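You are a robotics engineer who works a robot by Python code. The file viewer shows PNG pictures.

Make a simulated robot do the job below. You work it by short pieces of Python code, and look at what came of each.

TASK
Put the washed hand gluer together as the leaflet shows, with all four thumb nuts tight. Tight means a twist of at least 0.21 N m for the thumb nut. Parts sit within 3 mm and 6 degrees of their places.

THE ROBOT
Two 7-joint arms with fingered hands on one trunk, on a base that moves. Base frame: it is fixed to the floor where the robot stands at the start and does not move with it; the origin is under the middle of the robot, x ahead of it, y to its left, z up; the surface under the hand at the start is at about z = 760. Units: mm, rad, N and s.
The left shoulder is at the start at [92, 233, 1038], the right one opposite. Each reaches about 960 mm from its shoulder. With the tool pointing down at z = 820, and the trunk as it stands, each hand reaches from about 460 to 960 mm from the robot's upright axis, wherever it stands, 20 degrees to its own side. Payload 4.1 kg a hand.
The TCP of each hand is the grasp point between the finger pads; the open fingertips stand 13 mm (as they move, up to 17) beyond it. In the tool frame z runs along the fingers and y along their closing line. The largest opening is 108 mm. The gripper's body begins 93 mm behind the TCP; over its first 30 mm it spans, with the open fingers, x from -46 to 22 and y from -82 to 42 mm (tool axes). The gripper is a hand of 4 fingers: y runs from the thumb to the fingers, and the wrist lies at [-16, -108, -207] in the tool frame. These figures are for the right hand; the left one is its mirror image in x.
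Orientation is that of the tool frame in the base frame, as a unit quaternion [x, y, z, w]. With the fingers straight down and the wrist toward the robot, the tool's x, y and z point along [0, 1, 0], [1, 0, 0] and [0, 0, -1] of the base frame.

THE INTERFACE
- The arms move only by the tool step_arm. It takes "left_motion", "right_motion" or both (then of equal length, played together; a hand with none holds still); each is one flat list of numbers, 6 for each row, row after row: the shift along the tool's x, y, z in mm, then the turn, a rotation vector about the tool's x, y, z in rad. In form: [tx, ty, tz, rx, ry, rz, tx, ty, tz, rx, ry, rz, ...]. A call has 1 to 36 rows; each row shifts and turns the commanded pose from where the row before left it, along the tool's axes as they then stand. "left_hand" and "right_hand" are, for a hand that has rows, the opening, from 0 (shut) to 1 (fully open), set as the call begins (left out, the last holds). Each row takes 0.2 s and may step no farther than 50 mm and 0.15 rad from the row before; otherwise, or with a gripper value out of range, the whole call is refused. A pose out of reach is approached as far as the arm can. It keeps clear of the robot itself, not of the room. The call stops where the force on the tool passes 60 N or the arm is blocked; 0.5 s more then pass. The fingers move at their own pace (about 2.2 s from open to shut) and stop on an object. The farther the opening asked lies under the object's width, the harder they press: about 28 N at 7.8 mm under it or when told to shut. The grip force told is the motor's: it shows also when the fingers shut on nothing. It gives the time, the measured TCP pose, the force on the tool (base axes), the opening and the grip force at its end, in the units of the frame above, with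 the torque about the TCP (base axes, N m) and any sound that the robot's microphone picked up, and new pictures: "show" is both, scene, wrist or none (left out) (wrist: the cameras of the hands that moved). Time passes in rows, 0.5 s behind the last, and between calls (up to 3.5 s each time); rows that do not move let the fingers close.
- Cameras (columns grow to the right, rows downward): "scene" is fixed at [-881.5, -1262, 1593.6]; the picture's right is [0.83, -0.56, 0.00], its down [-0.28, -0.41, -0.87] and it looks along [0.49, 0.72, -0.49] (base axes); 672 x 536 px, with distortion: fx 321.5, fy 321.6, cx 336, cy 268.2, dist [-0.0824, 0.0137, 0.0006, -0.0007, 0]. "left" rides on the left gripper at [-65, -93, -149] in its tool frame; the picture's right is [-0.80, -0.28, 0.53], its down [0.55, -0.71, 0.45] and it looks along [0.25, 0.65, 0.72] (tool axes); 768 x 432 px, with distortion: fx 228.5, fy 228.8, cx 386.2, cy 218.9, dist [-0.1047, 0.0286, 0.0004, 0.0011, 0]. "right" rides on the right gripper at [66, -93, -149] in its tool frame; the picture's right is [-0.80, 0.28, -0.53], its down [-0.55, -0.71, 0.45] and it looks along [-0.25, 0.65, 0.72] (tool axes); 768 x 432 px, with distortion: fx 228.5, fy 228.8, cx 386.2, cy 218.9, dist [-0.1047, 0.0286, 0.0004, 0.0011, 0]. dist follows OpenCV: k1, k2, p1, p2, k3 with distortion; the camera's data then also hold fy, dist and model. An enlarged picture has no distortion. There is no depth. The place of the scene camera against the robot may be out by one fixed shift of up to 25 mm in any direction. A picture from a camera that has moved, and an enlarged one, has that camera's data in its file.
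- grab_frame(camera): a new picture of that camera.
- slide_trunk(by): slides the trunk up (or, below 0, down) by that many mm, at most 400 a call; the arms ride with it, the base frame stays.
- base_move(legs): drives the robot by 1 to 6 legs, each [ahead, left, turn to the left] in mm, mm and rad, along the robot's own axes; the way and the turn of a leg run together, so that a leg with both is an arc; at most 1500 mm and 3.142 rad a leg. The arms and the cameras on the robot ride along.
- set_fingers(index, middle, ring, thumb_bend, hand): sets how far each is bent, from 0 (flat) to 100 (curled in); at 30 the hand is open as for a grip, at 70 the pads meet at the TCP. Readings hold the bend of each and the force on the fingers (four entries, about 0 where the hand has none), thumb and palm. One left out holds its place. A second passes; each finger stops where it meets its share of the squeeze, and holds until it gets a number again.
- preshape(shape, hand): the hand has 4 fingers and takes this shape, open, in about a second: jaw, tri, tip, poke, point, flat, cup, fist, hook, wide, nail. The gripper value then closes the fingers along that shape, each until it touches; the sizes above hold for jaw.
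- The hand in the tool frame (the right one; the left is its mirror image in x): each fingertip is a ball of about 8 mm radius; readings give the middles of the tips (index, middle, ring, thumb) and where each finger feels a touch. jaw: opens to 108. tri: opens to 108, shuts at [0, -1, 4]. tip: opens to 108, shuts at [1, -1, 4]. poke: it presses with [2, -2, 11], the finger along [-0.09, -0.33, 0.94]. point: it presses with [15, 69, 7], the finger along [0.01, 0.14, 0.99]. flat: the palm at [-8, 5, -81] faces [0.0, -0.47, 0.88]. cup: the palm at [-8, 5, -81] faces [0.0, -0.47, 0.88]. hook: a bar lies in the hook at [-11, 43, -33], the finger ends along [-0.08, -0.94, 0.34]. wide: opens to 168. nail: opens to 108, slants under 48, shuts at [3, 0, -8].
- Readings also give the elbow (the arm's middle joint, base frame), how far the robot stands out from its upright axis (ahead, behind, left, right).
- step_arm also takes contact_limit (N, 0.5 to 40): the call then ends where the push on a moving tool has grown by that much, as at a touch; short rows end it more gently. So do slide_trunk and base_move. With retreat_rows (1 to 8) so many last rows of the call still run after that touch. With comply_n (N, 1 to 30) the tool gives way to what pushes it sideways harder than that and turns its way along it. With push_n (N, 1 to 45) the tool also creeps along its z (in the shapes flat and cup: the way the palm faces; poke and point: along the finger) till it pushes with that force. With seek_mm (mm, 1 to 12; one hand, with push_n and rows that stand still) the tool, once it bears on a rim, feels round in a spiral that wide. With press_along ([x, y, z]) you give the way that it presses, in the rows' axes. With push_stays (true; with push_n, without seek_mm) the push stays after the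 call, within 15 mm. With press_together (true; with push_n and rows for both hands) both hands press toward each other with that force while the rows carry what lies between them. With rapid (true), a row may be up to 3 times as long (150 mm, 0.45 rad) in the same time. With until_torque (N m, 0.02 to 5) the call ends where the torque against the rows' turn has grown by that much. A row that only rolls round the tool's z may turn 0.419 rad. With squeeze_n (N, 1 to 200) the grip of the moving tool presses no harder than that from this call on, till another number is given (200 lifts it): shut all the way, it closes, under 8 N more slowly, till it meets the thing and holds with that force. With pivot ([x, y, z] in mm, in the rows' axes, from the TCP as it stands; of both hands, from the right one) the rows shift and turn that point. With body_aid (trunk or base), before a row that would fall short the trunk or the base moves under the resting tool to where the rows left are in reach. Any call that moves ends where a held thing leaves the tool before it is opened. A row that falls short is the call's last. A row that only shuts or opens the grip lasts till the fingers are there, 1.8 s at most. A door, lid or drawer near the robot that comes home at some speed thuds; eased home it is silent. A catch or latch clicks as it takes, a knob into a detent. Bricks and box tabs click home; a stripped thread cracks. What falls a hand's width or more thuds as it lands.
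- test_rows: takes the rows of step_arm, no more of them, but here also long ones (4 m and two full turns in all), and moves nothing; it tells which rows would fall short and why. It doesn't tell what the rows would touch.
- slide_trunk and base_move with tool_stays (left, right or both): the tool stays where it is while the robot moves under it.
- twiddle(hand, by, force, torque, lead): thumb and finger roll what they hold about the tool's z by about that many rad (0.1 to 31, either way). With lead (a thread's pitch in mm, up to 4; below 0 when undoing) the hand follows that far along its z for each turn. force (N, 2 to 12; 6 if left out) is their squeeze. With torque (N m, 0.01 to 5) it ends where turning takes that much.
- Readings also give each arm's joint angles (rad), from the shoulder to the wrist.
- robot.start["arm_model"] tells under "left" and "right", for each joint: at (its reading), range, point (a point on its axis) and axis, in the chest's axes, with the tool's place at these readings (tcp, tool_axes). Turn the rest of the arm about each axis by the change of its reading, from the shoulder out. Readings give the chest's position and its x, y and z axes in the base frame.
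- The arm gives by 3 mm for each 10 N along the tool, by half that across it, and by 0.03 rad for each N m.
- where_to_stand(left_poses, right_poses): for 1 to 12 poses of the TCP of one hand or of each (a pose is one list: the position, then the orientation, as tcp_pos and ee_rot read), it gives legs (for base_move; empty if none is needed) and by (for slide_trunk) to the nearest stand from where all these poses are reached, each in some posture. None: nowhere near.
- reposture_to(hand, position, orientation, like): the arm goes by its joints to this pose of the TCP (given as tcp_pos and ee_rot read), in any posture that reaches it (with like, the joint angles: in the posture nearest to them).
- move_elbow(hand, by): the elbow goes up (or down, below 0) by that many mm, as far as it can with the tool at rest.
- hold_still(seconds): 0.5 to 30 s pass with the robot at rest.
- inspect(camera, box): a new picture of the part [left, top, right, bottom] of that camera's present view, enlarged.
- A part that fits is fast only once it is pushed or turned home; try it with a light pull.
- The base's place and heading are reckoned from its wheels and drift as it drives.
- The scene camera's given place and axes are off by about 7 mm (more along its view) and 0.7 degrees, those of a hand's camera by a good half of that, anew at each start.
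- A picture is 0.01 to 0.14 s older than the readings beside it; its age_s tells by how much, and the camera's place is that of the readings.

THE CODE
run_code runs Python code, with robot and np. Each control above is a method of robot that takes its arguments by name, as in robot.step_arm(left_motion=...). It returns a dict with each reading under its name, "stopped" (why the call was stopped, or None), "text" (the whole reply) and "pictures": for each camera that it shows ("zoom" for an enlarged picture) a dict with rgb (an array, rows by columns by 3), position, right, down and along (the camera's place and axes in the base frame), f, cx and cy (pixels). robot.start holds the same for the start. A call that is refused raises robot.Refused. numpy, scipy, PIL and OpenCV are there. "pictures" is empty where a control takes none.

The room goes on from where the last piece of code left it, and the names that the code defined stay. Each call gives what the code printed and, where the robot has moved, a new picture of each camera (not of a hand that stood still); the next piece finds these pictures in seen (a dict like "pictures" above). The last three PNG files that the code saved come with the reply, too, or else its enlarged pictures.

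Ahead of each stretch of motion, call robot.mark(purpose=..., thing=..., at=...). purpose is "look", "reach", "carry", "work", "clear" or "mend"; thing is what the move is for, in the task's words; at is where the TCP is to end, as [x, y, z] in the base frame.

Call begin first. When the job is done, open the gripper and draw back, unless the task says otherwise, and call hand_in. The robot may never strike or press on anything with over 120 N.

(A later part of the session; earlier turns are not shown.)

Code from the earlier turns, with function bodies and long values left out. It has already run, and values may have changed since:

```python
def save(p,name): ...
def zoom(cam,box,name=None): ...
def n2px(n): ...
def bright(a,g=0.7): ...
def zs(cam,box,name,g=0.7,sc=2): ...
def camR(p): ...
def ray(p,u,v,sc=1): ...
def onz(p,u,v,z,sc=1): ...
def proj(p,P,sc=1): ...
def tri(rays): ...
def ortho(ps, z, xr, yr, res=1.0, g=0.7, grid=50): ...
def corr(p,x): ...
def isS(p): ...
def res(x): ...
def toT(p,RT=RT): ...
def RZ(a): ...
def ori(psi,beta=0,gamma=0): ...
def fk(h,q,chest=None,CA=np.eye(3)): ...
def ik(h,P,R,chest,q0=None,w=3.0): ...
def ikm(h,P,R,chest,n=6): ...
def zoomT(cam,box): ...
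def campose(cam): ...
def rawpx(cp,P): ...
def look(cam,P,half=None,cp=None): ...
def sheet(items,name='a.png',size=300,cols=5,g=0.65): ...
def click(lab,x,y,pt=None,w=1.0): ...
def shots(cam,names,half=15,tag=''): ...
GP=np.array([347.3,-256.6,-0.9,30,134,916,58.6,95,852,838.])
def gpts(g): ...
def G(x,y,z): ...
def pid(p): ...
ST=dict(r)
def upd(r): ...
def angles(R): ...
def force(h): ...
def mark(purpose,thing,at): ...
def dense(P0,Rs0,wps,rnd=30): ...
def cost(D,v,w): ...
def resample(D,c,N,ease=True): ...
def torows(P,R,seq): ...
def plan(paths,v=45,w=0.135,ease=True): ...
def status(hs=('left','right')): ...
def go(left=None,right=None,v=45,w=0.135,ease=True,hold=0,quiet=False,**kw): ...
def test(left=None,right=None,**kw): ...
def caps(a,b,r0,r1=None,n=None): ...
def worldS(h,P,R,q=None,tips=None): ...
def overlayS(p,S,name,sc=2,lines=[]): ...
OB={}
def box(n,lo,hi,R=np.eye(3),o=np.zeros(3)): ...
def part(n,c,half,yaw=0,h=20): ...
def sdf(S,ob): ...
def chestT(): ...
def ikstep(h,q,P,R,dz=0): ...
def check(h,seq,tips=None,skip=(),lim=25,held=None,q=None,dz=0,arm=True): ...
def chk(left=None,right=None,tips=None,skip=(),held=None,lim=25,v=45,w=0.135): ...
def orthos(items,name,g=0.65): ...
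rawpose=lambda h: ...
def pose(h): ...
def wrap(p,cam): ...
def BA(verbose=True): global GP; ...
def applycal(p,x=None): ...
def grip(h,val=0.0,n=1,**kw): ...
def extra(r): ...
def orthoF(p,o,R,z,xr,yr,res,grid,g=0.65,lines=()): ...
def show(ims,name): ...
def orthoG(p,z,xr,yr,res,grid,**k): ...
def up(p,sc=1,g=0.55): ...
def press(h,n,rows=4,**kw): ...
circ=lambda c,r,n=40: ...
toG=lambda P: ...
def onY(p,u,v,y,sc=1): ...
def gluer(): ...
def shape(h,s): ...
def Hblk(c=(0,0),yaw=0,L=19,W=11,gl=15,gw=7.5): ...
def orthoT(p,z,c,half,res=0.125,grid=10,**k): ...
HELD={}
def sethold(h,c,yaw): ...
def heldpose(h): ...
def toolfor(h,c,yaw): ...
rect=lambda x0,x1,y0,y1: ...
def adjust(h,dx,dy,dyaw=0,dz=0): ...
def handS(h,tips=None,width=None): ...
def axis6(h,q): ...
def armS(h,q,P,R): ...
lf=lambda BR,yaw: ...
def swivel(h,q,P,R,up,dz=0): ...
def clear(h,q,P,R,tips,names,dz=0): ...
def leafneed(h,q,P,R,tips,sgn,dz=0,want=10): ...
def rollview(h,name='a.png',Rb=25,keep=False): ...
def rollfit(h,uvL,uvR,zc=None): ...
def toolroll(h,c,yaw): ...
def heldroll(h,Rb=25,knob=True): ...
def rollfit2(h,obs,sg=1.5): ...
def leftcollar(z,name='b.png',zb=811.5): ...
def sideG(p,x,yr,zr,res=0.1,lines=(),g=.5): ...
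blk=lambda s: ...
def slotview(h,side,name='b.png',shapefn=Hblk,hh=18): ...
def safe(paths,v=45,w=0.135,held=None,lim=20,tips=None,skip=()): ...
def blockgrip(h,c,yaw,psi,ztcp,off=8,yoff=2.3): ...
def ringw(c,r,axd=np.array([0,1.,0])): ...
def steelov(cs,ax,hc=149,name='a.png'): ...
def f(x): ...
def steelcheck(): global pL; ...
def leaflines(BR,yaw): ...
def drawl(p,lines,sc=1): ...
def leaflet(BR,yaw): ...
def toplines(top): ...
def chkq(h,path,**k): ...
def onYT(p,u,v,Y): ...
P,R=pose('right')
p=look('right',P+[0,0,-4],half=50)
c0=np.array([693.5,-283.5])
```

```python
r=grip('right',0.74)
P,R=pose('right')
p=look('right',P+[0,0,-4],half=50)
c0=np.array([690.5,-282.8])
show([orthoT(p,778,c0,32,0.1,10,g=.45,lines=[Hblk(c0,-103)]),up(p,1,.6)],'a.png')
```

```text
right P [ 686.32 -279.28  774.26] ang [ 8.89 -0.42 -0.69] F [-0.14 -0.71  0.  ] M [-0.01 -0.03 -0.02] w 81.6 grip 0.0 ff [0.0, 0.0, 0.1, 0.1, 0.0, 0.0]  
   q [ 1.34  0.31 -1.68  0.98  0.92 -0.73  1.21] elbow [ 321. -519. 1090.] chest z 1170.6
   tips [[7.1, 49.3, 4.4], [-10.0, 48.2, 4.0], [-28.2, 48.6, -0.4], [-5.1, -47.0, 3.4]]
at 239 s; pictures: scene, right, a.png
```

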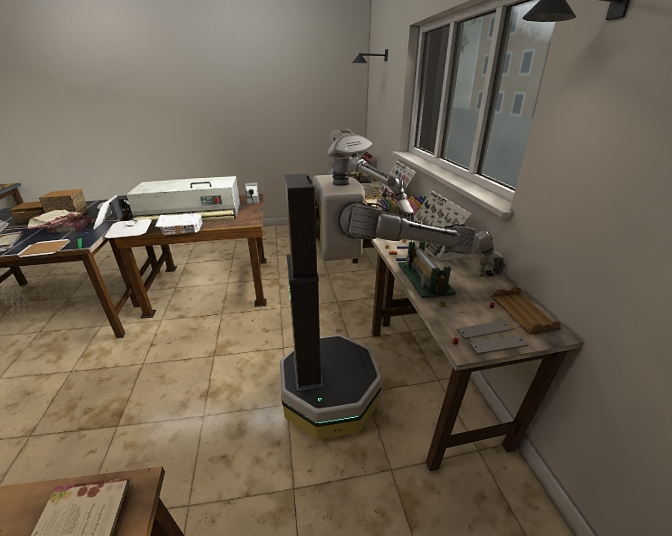

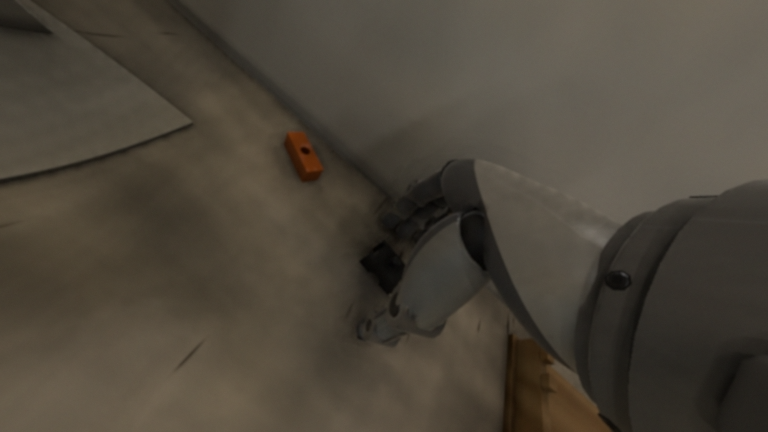

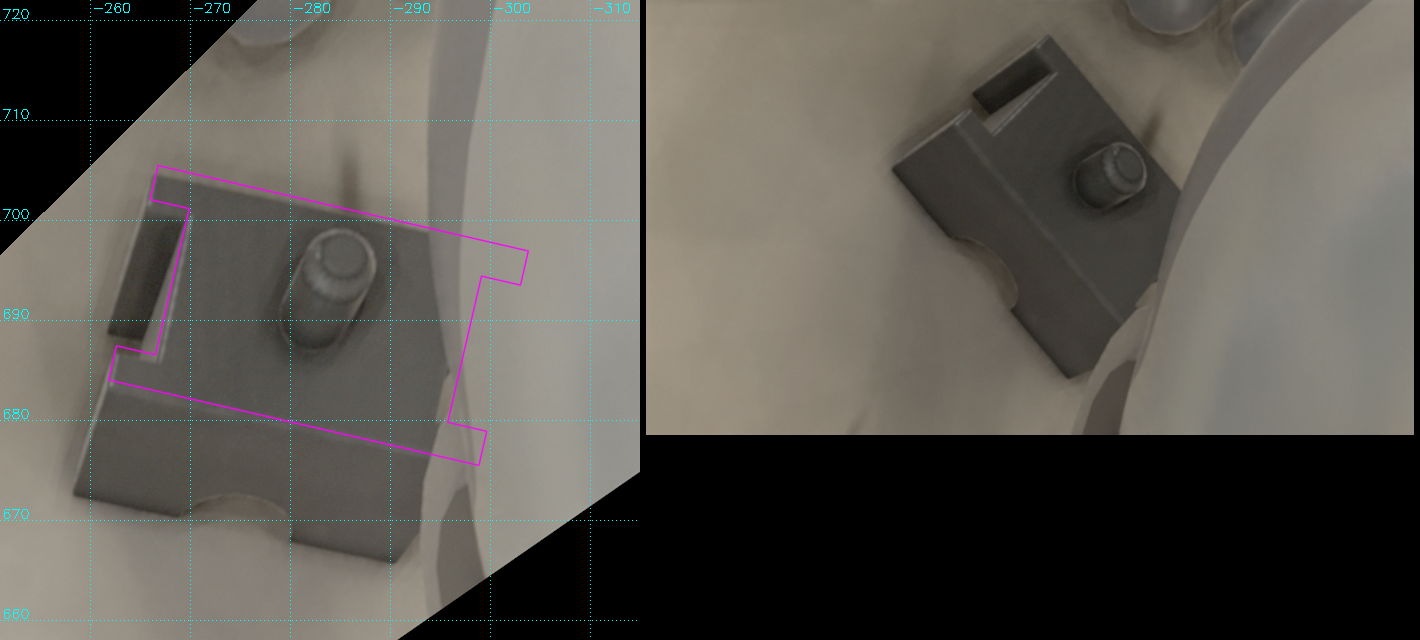

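```python
part('bk2',(690,-282.7),(11,19),-12,25)
Pb,Rb_=blockgrip('right',(690,-282.7),-102,-11,776.5,off=8.5,yoff=1.5)
if safe({'right':[(Pb,Rb_)]},v=10,w=0.09,lim=30):
    mark('reach','black top block',Pb)
    go(right=[(Pb,Rb_)],v=10,w=0.09,right_hand=0.36)
    p=look('right',Pb+[0,0,-4],half=50)
    c0=np.array([690,-282.7])
    show([orthoT(p,778,c0,32,0.1,10,g=.45,lines=[Hblk(c0,-102)]),up(p,1,.6)],'a.png'); print(ST['right_fingertips'])
```

```text
right rows 6 ik err 0.5 end q [ 1.33  0.18 -1.61  0.79  0.89 -0.94  1.43] 
   near: {'table': (0.0, 0, (-5, -47, 5)), 'wall': (10.8, 4, (-11, 57, -39)), 'bk2': (21.6, 0, (7, 50, -9))}
right P [ 693.03 -275.44  777.13] ang [-10.78  -0.09   0.33] F [0.65 0.27 0.6 ] M [ 0.    0.   -0.01] w 39.5 grip 0.1 ff [0.1, 0.1, 0.0, 0.1, 0.0, 0.0]  
   q [ 1.35  0.19 -1.64  0.81  0.92 -0.94  1.44] elbow [ 314. -469. 1082.] chest z 1170.6
[[8.0, 26.5, 4.3], [-10.7, 26.6, 4.2], [-27.6, 26.9, -0.2], [-2.3, -26.7, 2.9]]
at 240 s; pictures: scene, right, a.png
```

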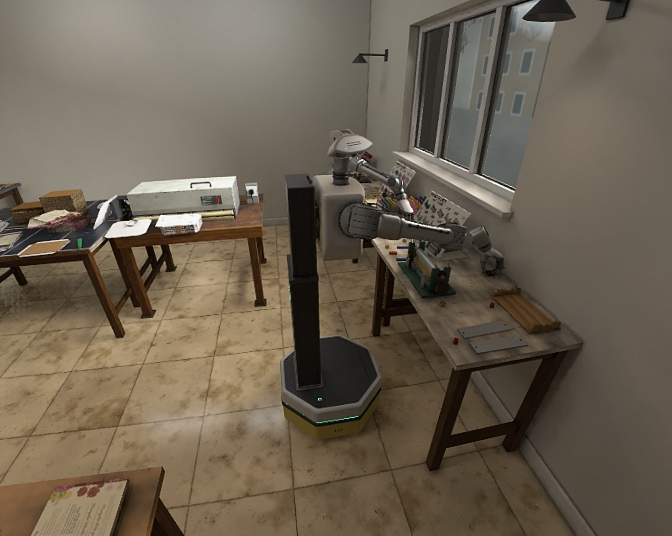

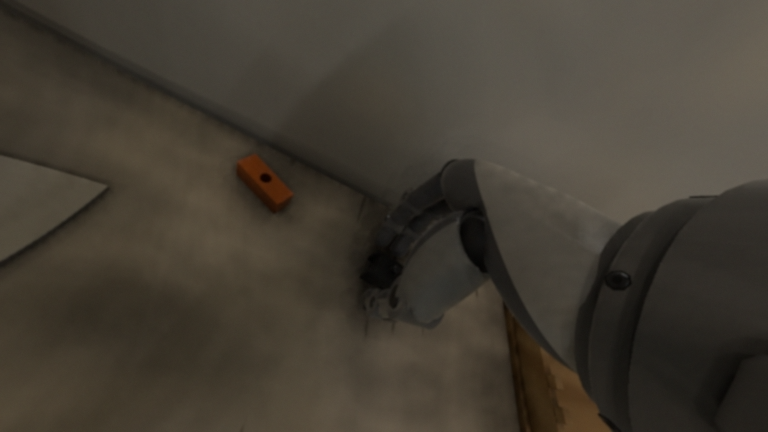

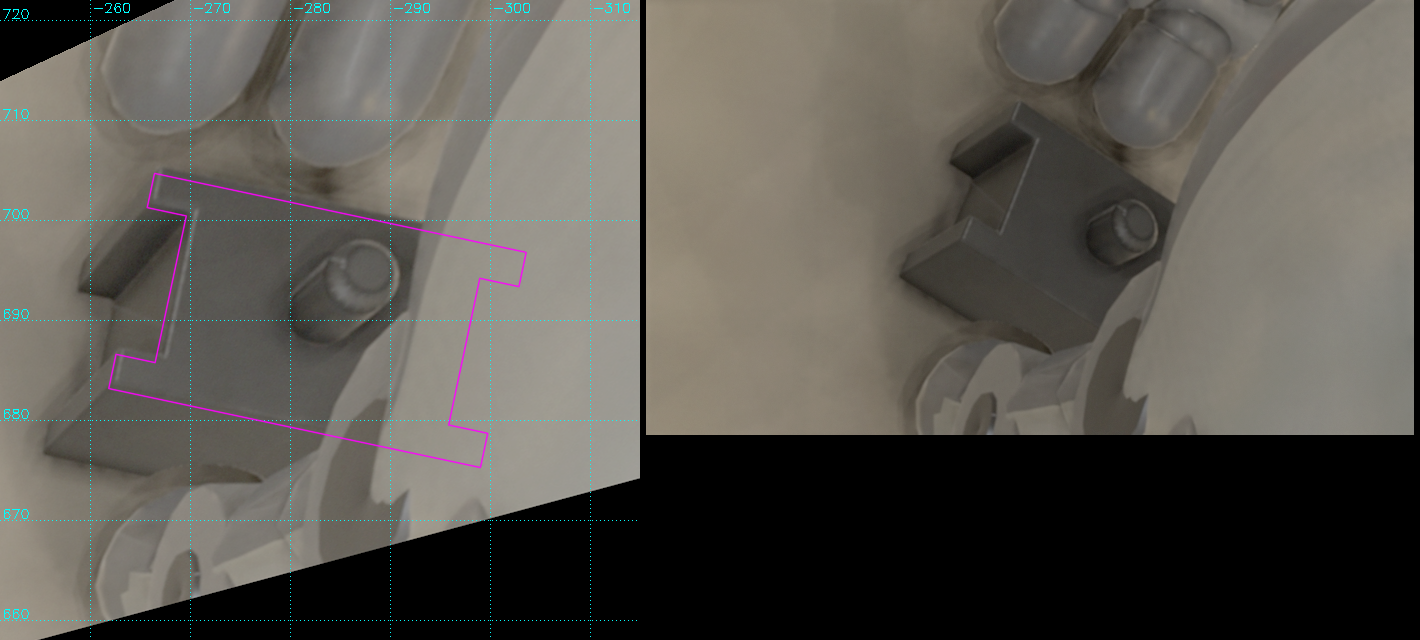

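```python
r=grip('right',0.0,n=1,squeeze_n=16)
p=look('right',Pb+[0,0,-4],half=50)
c0=np.array([690.4,-283.3])
show([orthoT(p,778,c0,32,0.1,10,g=.45,lines=[Hblk(c0,-102)]),up(p,1,.6)],'a.png')
sethold('right',(690.4,-283.3,778),-102); OB.pop('bk2',None)
Pt,Rt=toolfor('right',G(0,135,941),GP[2]); print(Pt,angles(Rt))
P,R=pose('right')
path=[(P+[-10,-5,50],R,30),(np.r_[520,-260,930],ori(35),70),(np.r_[400,-170,968],ori(80),40),(np.r_[Pt[0],Pt[1],962],Rt,15),(Pt,Rt)]
safe({'right':path},lim=40)
print(chkq('right',path+[(Pt-[0,0,60],Rt)],lim=20))
```

```text
right P [ 692.91 -274.87  777.71] ang [-10.72  -0.13   0.26] F [-0.28 -0.11  0.3 ] M [ 0.01 -0.02 -0.01] w 17.5 grip 16.0 ff [10.0, 3.0, 2.9, 0.0, 16.0, 0.0] [[9.9, 9.3, 4.0], [-10.2, 9.2, 3.7], [-28.4, 9.0, 0.1], [-1.7, -13.0, 2.9]] 
   q [ 1.35  0.19 -1.64  0.81  0.92 -0.94  1.44] elbow [ 315. -466. 1085.] chest z 1170.6
   tips [[9.0, 15.0, 3.9], [-9.9, 15.0, 4.3], [-27.5, 14.1, -0.3], [-1.1, -18.8, 3.7]]
held at [-8.75 -0.9  -0.26]
[ 336.79 -121.78  940.71] [91.02 -0.13  0.26]
right rows 17 ik err 0.4 end q [ 1.6   0.55 -1.53  2.03  1.36 -0.68  0.31] 
   near: {'table': (18.4, 0, (-10, 15, 6)), 'wall': (31.1, 0, (-11, 40, -33)), 'studBL': (18.2, 16, (-27, 14, 1)), 'studFL': (14.9, 16, (9, 15, 5)), 'postFL': (30.7, 16, (9, 15, 5)), 'postBL': (33.1, 16, (-10, 15, 6))}
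right rows 19 ik err 0.3 end q [ 1.49  0.5  -1.59  1.99  1.22 -0.65  0.32]     near: {'table': (17.8, 0, (-10, 15, 6)), 'studFL': (6.8, 17, (9, 15, 5)), 'studBL': (6.6, 18, (-27, 14, 1)), 'postFL': (-0.0, 18, (9, 15, 5)), 'postBL': (-0.1, 17, (-27, 14, 1)), 'steel': (4.7, 18, (-1, -22, -3))}
at 243 s; pictures: scene, right, a.png
```

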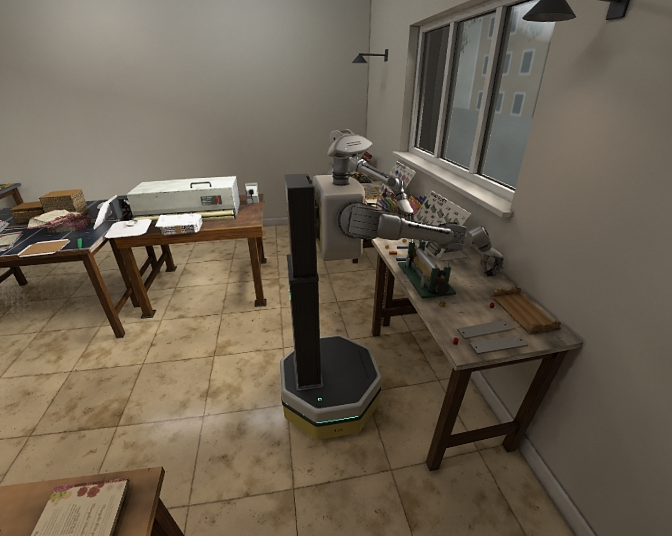

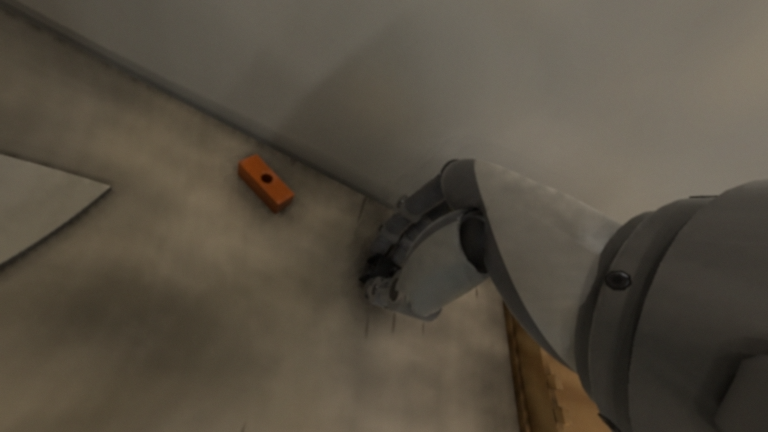

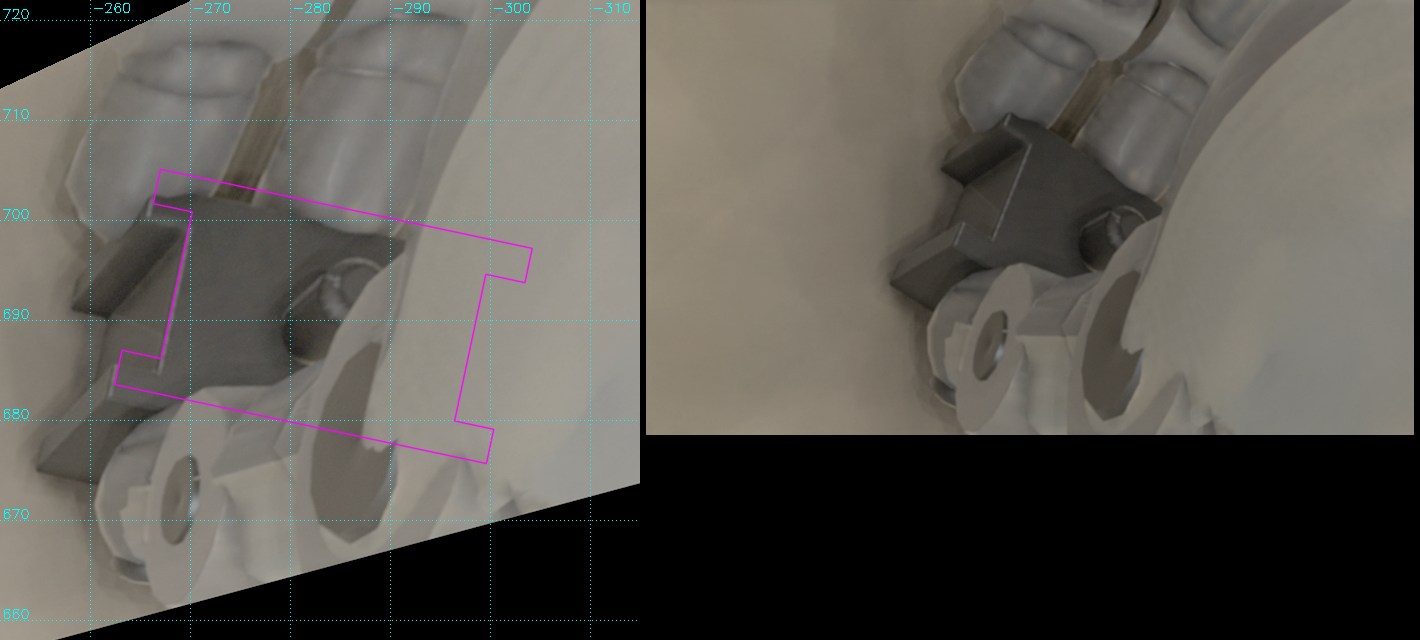

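```python
sethold('right',(688.8,-282.9,778),-101.5)
Pt,Rt=toolfor('right',G(0,135,941),GP[2])
path=[(P+[-10,-5,50],R,30),(np.r_[520,-260,930],ori(35),70),(np.r_[400,-170,968],ori(80),40),(np.r_[Pt[0],Pt[1],962],Rt,15),(Pt,Rt)]
mark('carry','black top block',Pt)
go(right=path)
p=slotview('right',1,hh=18)
```

```text
held at [-8.65 -2.54 -0.26]
right P [ 337.74 -118.22  939.68] ang [90.37 -0.25  0.33] F [ 0.75  0.53 -0.1 ] M [-0.01  0.02  0.05] w 17.3 grip 15.6 ff [8.9, 2.7, 2.0, 0.0, 14.0, 0.0] [[9.1, 10.4, 3.1], [-10.4, 9.1, 3.7], [-27.5, 8.4, 0.2], [-1.5, -13.0, 2.4]] 
   q [ 1.67  0.54 -1.57  2.02  1.38 -0.64  0.35] elbow [ 324. -556. 1237.] chest z 1160.9
held in G [  0.85 136.81 939.99] yaw -0.15 tilt [-0.12  0.07]
at 248 s; pictures: scene, right, b.png
```

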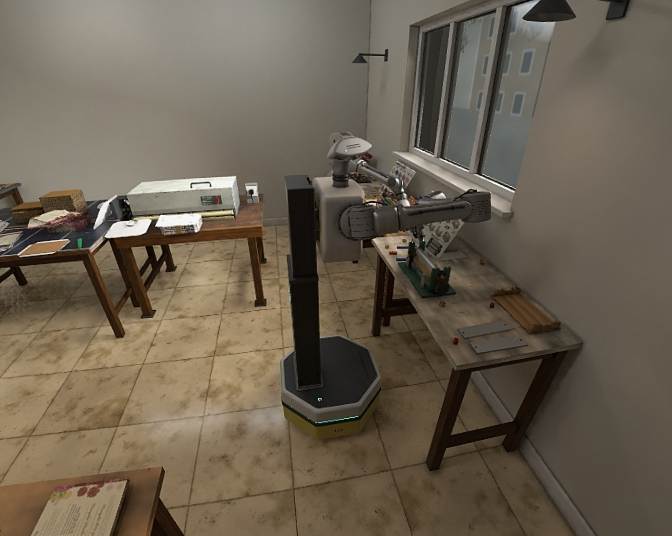

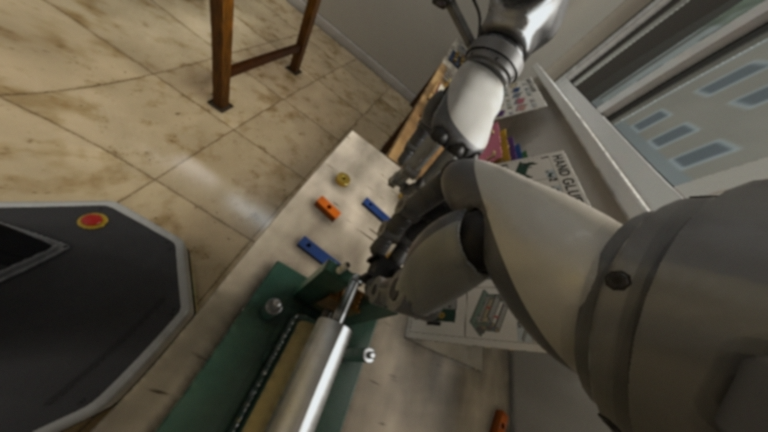

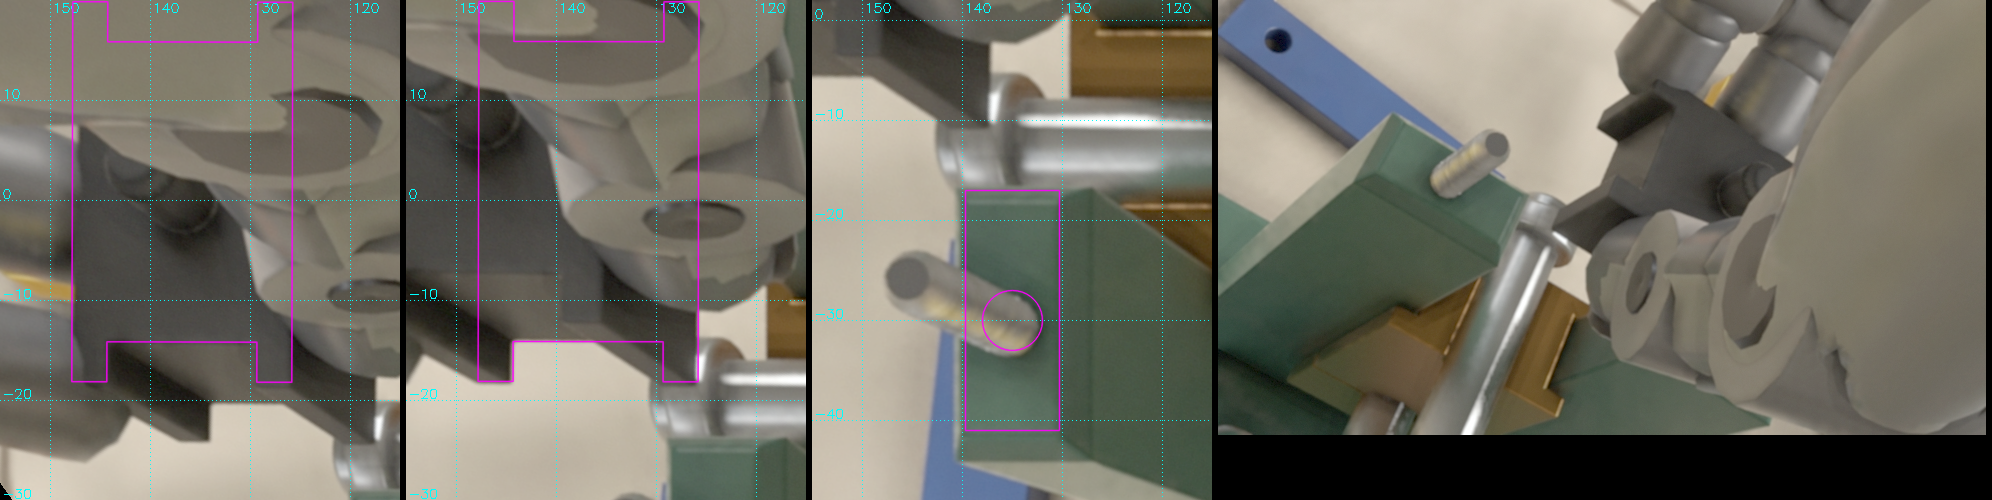

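```python
Pa,Ra=adjust('right',-1.2,-1.7,0.1)
mark('carry','black top block',np.r_[Pa[:2],883])
r=go(right=[(Pa+[0,0,-5],Ra),(np.r_[Pa[:2],882.5],Ra)],v=4.8,ease=False,contact_limit=4)
c=toG(heldpose('right')[0]); print(c)
if c[2]<887:
    mark('clear','black top block',pose('right')[0])
    r=grip('right',0.26); HELD.pop('right',None)
p=look('left',G(-5,146,865),half=45)
ln=[[G(x,146,z) for x,z in((-19,858.8),(19,858.8),(19,876.8),(-19,876.8),(-19,858.8))]]
show([drawl(p,ln,2)],'a.png')
```

```text
right P [ 335.9  -121.2   882.62] ang [90.35 -0.26  0.35] F [ 0.35 -0.07 -0.1 ] M [ 0.02 -0.04  0.  ] w 17.6 grip 16.0 ff [8.8, 2.6, 2.6, 0.0, 14.0, 0.1] [[7.9, 9.9, 4.3], [-9.9, 9.0, 4.9], [-27.0, 9.8, 1.4], [-1.1, -12.8, 3.0]] 
   q [ 1.57  0.5  -1.63  2.    1.22 -0.61  0.39] elbow [ 327. -557. 1194.] chest z 1160.9
[ -0.98 133.83 882.93]
right P [ 335.78 -121.26  883.02] ang [90.34 -0.27  0.35] F [-0.59 -0.14 -0.1 ] M [ 0.01  0.03 -0.02] w 27.9 grip 0.1 ff [0.0, 0.0, 0.0, 0.0, 0.1, 0.1]  
   q [ 1.57  0.5  -1.63  2.    1.22 -0.61  0.39] elbow [ 327. -557. 1194.] chest z 1160.9
   tips [[9.5, 20.9, 3.8], [-10.2, 21.1, 4.2], [-27.4, 20.9, 0.4], [-1.8, -23.3, 2.9]]
at 252 s; pictures: scene, right, a.png
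```

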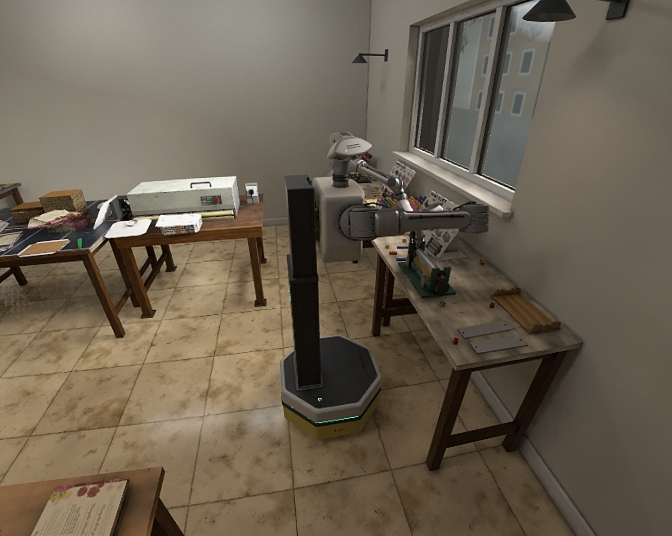

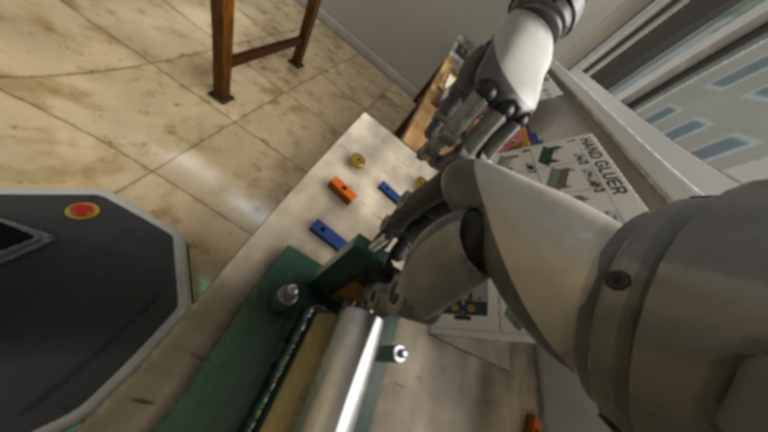

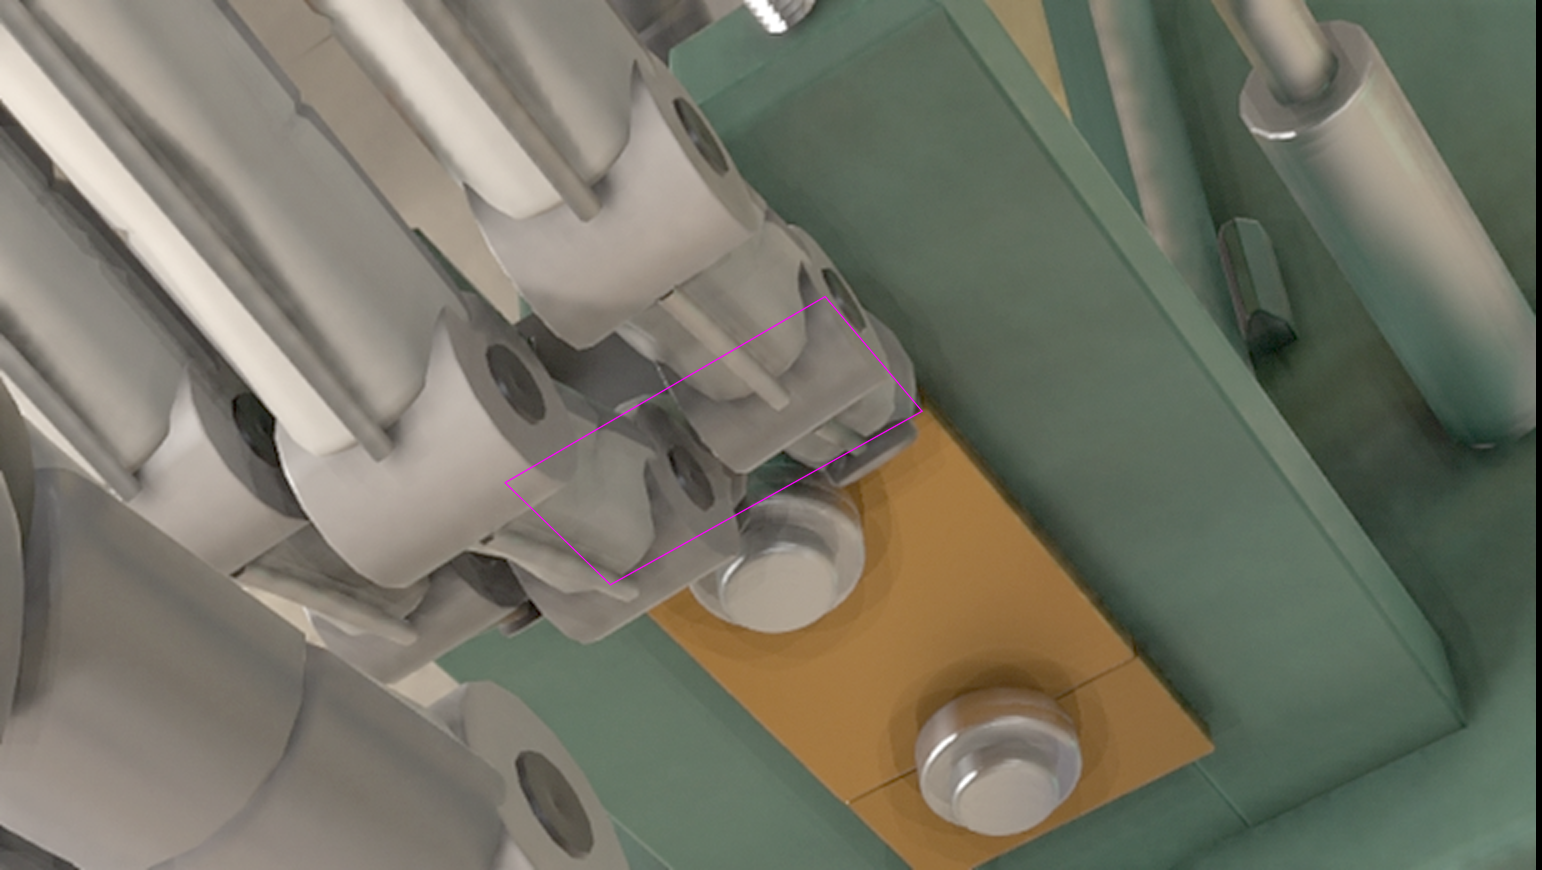

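```python
P,R=pose('right')
r1c=np.array([539,-534.5]); Rr1=ori(80)
path=[(P+[0,0,62],R,25),(np.r_[450,-330,955],ori(86),70),(np.r_[r1c,870],Rr1,20),(np.r_[r1c,835],Rr1)]
if safe({'right':path},lim=20):
    mark('reach','red buffer',np.r_[r1c,835])
    go(right=path)
    shape('right','tip'); print(ST['right_fingertips'])
p=look('left',G(-5,146,865),half=45)
pr_=look('right',np.r_[r1c,772],half=50)
show([drawl(p,ln,1),orthoT(pr_,778.5,r1c,22,0.1,10,g=.6,lines=[circ(r1c,9),circ(r1c,4)]),up(pr_)],'a.png')
```

```text
right rows 15 ik err 0.3 end q [ 1.19  1.03 -1.3   1.45  2.07 -0.93 -0.98] 
   near: {'postFL': (6.5, 0, (9, 21, 5)), 'studFL': (11.9, 0, (9, 21, 5)), 'postBL': (6.9, 0, (-27, 21, 2)), 'studBL': (13.1, 0, (-27, 21, 2)), 'steel': (11.8, 0, (-2, -23, 4))}
right P [ 539.11 -535.06  833.8 ] ang [79.83  0.08  0.  ] F [ 0.21 -0.24 -1.1 ] M [-0.02 -0.01  0.02] w 28.2 grip 0.0 ff [0.1, 0.1, 0.0, 0.0, 0.0, 0.1]  
   q [ 1.22  1.04 -1.36  1.47  2.1  -0.88 -0.98] elbow [ 233. -770. 1156.] chest z 1167.2
[[0.3, 60.2, 4.1], [-9.8, -4.3, -46.9], [-26.5, -7.7, -58.0], [-6.5, -60.3, 2.1]]
at 257 s; pictures: scene, right, a.png
```

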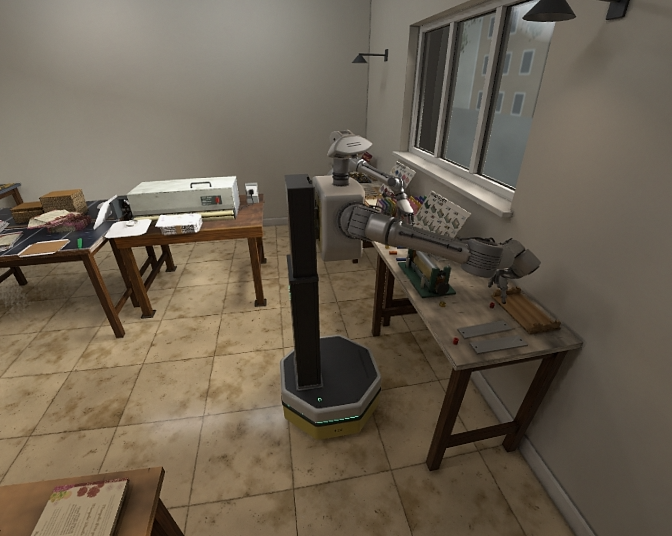

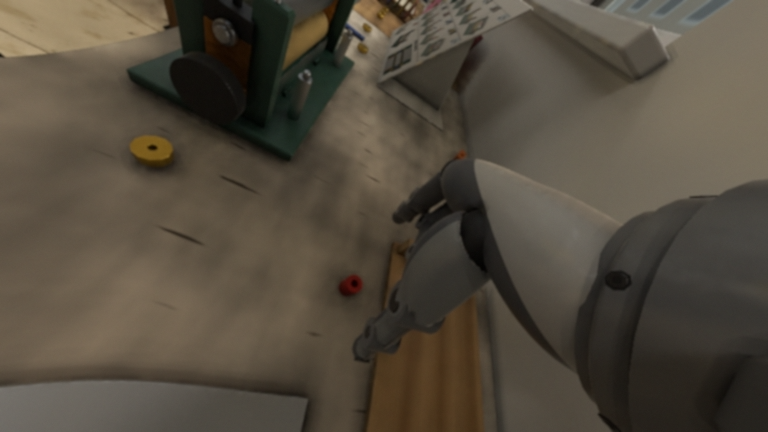

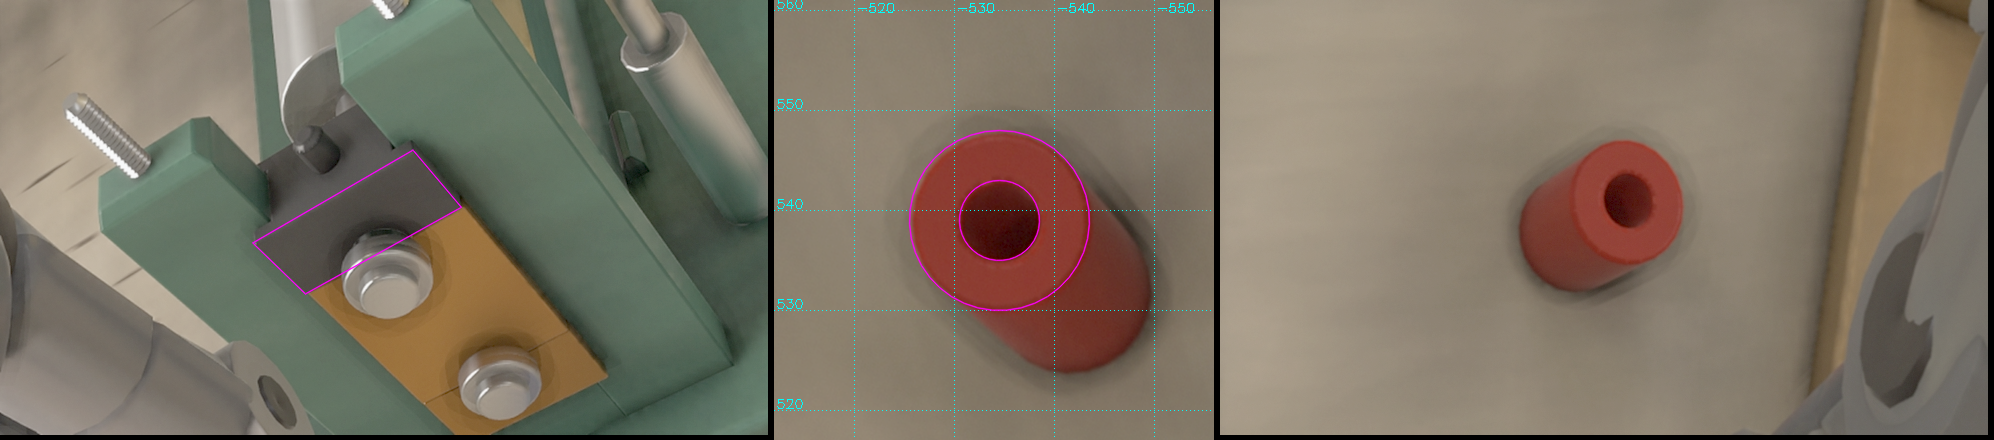

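```python
Pb=np.r_[r1c,777.5]+Rr1[:,0]*0.2+Rr1[:,1]*1.0
mark('reach','red buffer',Pb)
go(right=[(Pb+[0,0,25],Rr1,5),(Pb,Rr1)],v=11,right_hand=0.30)
r=grip('right',0.0,n=1,squeeze_n=9)
p=look('right',np.r_[r1c,772],half=45)
show([orthoT(p,778.5,r1c,22,0.1,10,g=.6,lines=[circ(r1c,9),circ(r1c,4)]),up(p)],'a.png')
```

```text
right P [ 537.33 -532.2   777.32] ang [79.91  0.15  0.  ] F [1.2 0.5 0.2] M [0.02 0.01 0.01] w 30.4 grip 0.0 ff [0.0, 0.0, 0.1, 0.1, 0.0, 0.0]  
   q [ 1.14  0.97 -1.35  1.4   2.06 -0.84 -1.03] elbow [ 237. -760. 1124.] chest z 1167.3
right P [ 537.46 -532.68  777.32] ang [79.9   0.08  0.04] F [ 0.41  0.06 -0.4 ] M [-0.03 -0.    0.02] w 13.9 grip 8.8 ff [8.0, 0.0, 0.0, 0.0, 8.0, 0.0] [[1.2, 8.2, 4.0], None, None, [0.0, -7.4, 3.2]] 
   q [ 1.14  0.97 -1.35  1.4   2.06 -0.84 -1.04] elbow [ 237. -760. 1124.] chest z 1167.3
   tips [[1.4, 13.3, 4.4], [-8.9, -4.0, -55.9], [-26.6, -8.2, -65.2], [0.7, -13.8, 2.9]]
at 260 s; pictures: scene, right, a.png
```

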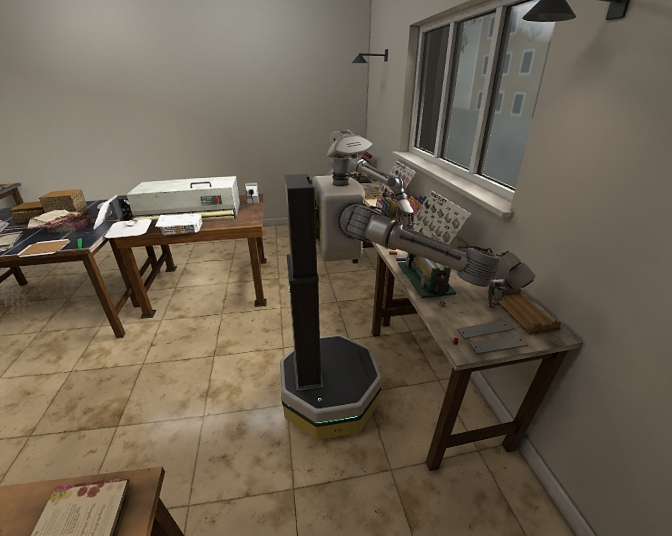

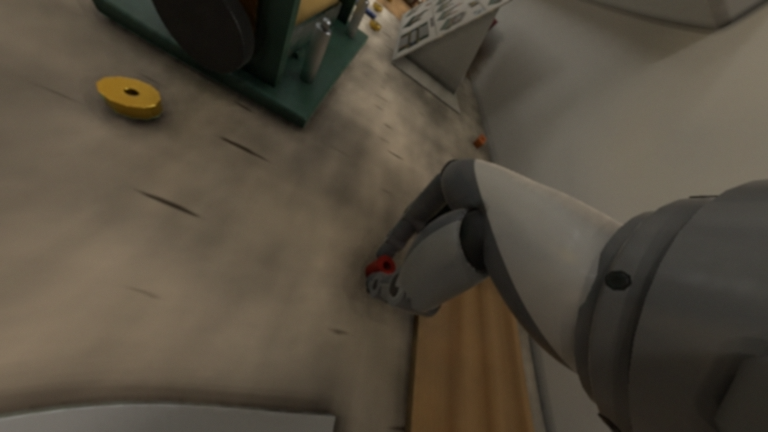

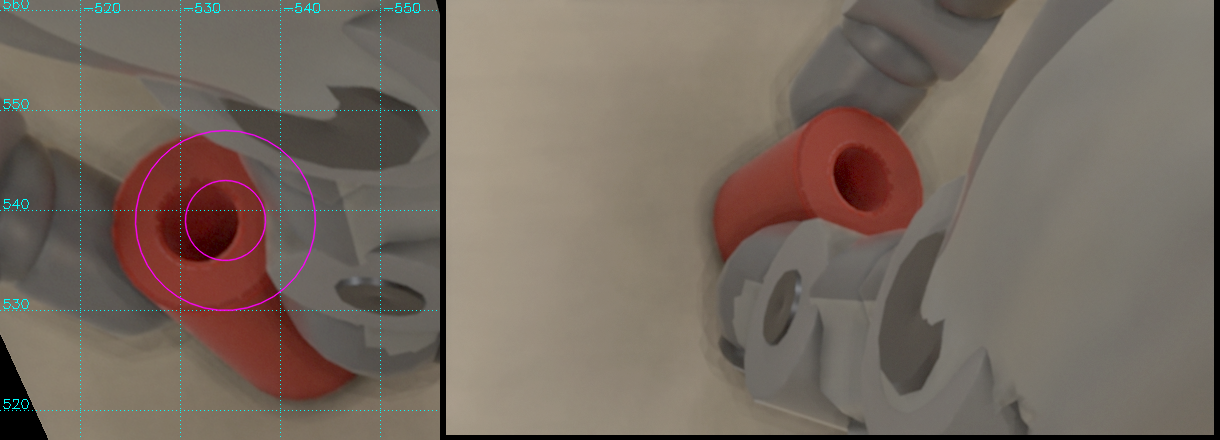

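```python
sethold('right',(538.9,-531.9,778.5),0); OB.pop('red1',None)
def toolat(h,c,R): return np.array(c,float)-R@HELD[h][0],R
Pt,Rt=toolat('right',G(0,135,940),ori(100))
P,R=pose('right')
path=[(P+[0,0,60],R,40),(np.r_[450,-320,955],ori(92),70),(np.r_[Pt[0]+8,Pt[1]-25,958],Rt,18),(Pt,Rt)]
def pinview(h,tg,zt,rt,r1,r2,hh,name='b.png',other=None):
    c,Rb=heldpose(h); cg=toG(c); print('held in G',cg,'tilt',np.degrees(Rb[:2,2])); cb=toG(c-Rb[:,2]*hh)
    p=look(h,(c+G(tg[0],tg[1],zt))/2,half=58); xr=(tg[0]-18,tg[0]+18); yr=(tg[1]-18,tg[1]+18)
    ims=[orthoG(p,cg[2],xr,yr,0.08,5,g=.6,lines=[circ(cg,r1),circ(cg,r2)]),orthoG(p,cb[2],xr,yr,0.08,5,g=.6,lines=[circ(cb,r1)]),orthoG(p,zt,xr,yr,0.08,5,g=.6,lines=[circ(tg,rt)]),up(p)]
    show(ims,name)
    if other:
        po=look(other,(c+G(tg[0],tg[1],zt))/2,half=62)
        ims=[orthoG(po,cb[2],xr,yr,0.08,5,g=.6,lines=[circ(cb,r1)]),orthoG(po,zt,xr,yr,0.08,5,g=.6,lines=[circ(tg,rt)]),up(po)]; show(ims,'c.png')
    return p
if safe({'right':path},lim=25):
    mark('carry','red buffer',Pt)
    go(right=path)
    p=pinview('right',(0,135),884,3.3,9,4,18.5,other='left')
```

```text
held at [-1.27  1.02 -1.18]
right rows 14 ik err 0.3 end q [ 1.56  0.52 -1.43  1.94  1.59 -0.76 -0.05] 
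   near: {'table': (18.1, 0, (1, 13, 6)), 'studFL': (19.9, 13, (1, 13, 6)), 'studBL': (24.5, 13, (1, -14, 4))}
right P [ 342.8  -124.35  939.97] ang [100.29  -0.02  -0.38] F [ 1.31  0.76 -0.7 ] M [0.03 0.01 0.  ] w 12.9 grip 9.1 ff [7.9, 0.0, 0.0, 0.1, 8.0, 0.0] [[0.3, 7.6, 3.3], None, None, [-0.5, -7.0, 3.9]] 
   q [ 1.65  0.54 -1.53  1.96  1.64 -0.64 -0.04] elbow [ 325. -557. 1237.] chest z 1167.0
held in G [ -1.67 134.38 941.16] tilt [-0.03 -0.43]
at 264 s; pictures: scene, right, c.png
```

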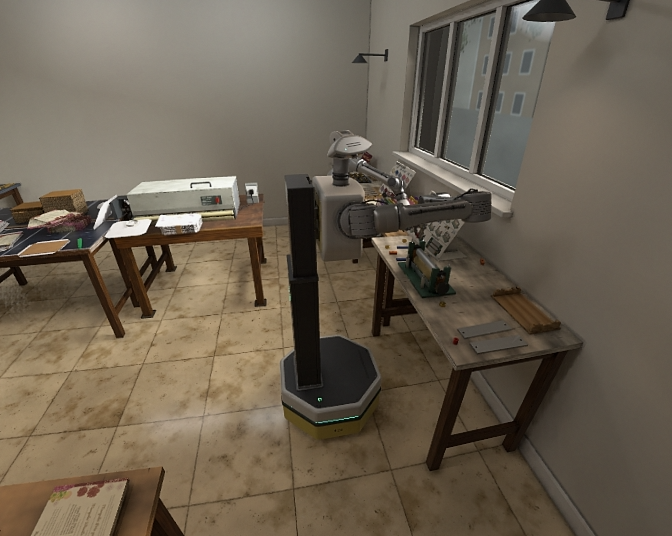

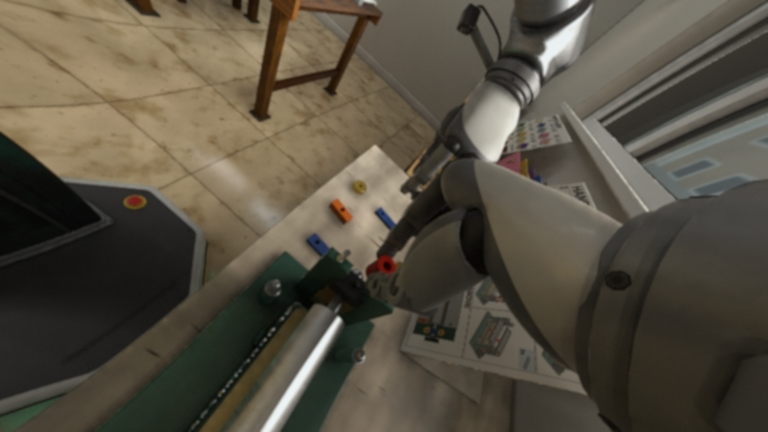

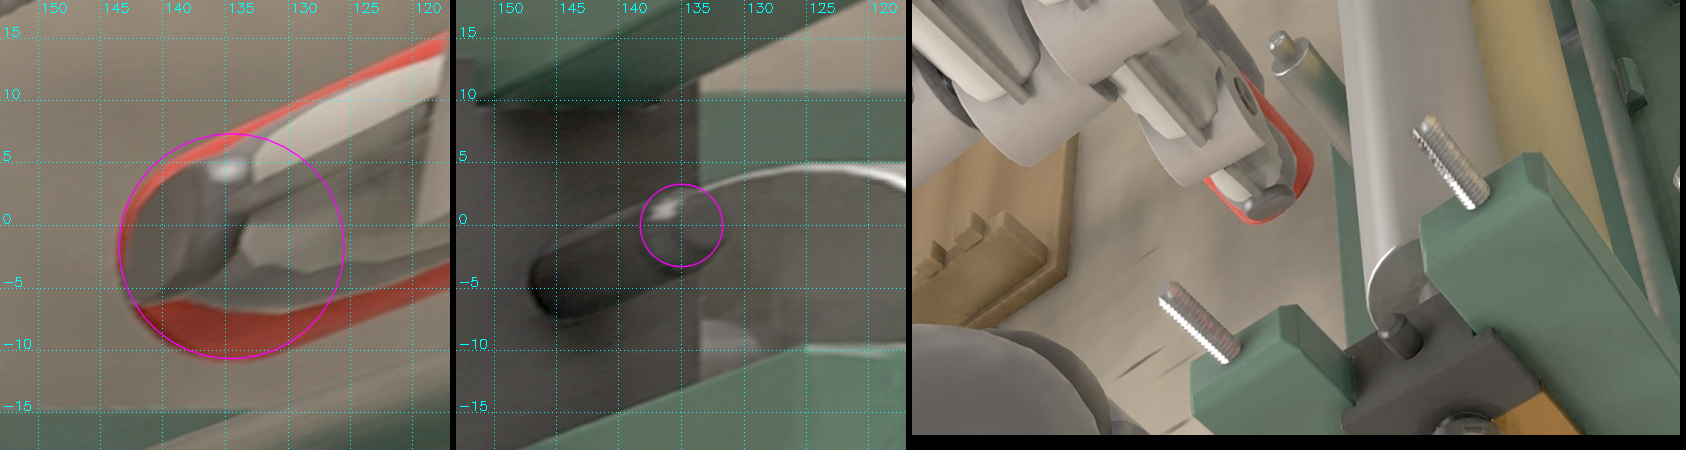

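View /workdir/runs/start0/b.png

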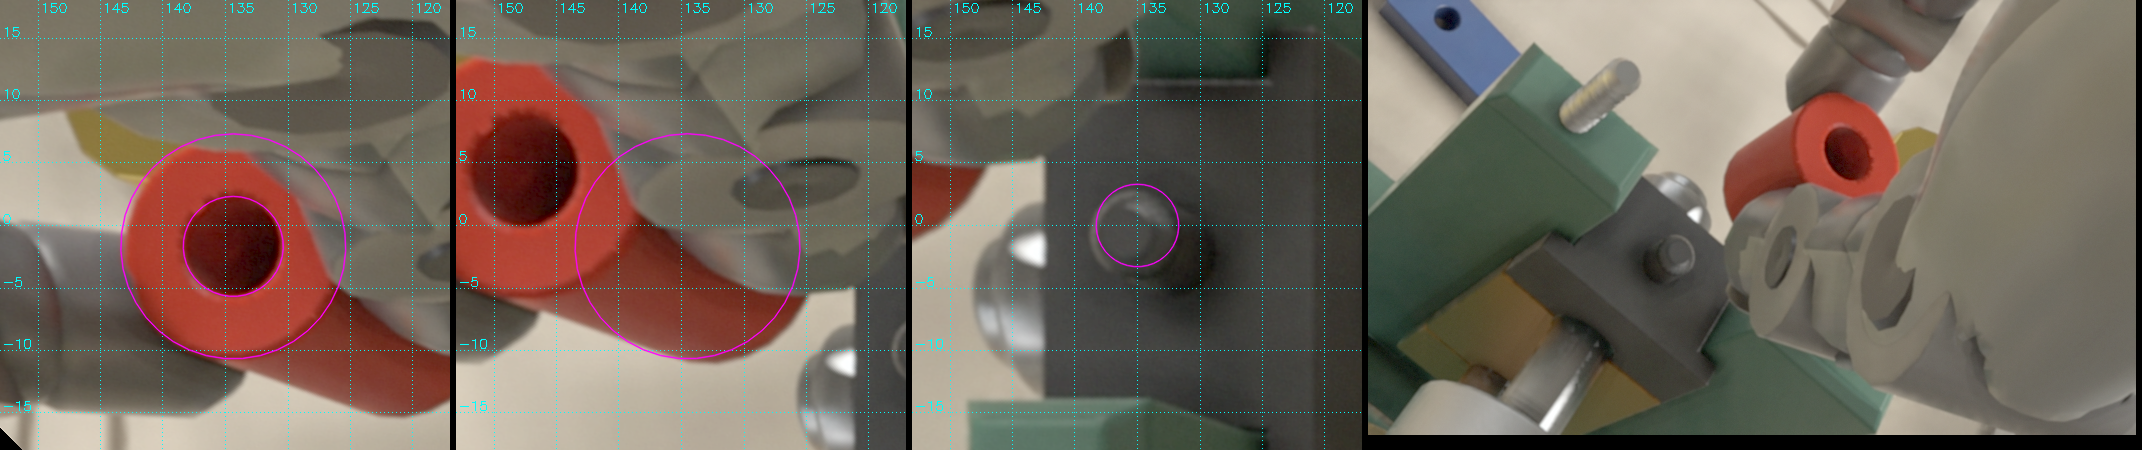

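```python
Pa,Ra=adjust('right',1.4,0.9,0.0)
mark('carry','red buffer',np.r_[Pa[:2],895])
r=go(right=[(Pa+[0,0,-5],Ra),(np.r_[Pa[:2],893],Ra)],v=4.5,ease=False,contact_limit=3)
c=toG(heldpose('right')[0]); print(c)
po=look('left',G(0,135,890),half=45); p=look('right',G(0,135,890),half=45); show([up(po),up(p)],'a.png')
```

```text
STOPPED stopped in row 11 (right hand): the force on the tool changed by as much as was asked; the commanded pose now lies on the row's line, as far along as the tool got
  >> stopped in row 11 (right hand): the force on the tool changed by as much as was asked; the commanded pose now lies on the row's line, as far along as the tool got
right P [ 347.1  -124.38  902.62] ang [100.27  -0.1   -0.39] F [ 0.25 -0.33  1.9 ] M [ 0.01 -0.04  0.  ] w 13.5 grip 9.0 ff [7.9, 0.0, 0.0, 0.0, 8.3, 0.1] [[0.7, 7.9, 4.0], None, None, [0.1, -8.3, 3.0]] 
   q [ 1.6   0.51 -1.59  1.93  1.57 -0.6  -0.04] elbow [ 328. -556. 1215.] chest z 1167.8
[  2.62 134.36 903.81]
at 267 s; pictures: scene, right, a.png
```

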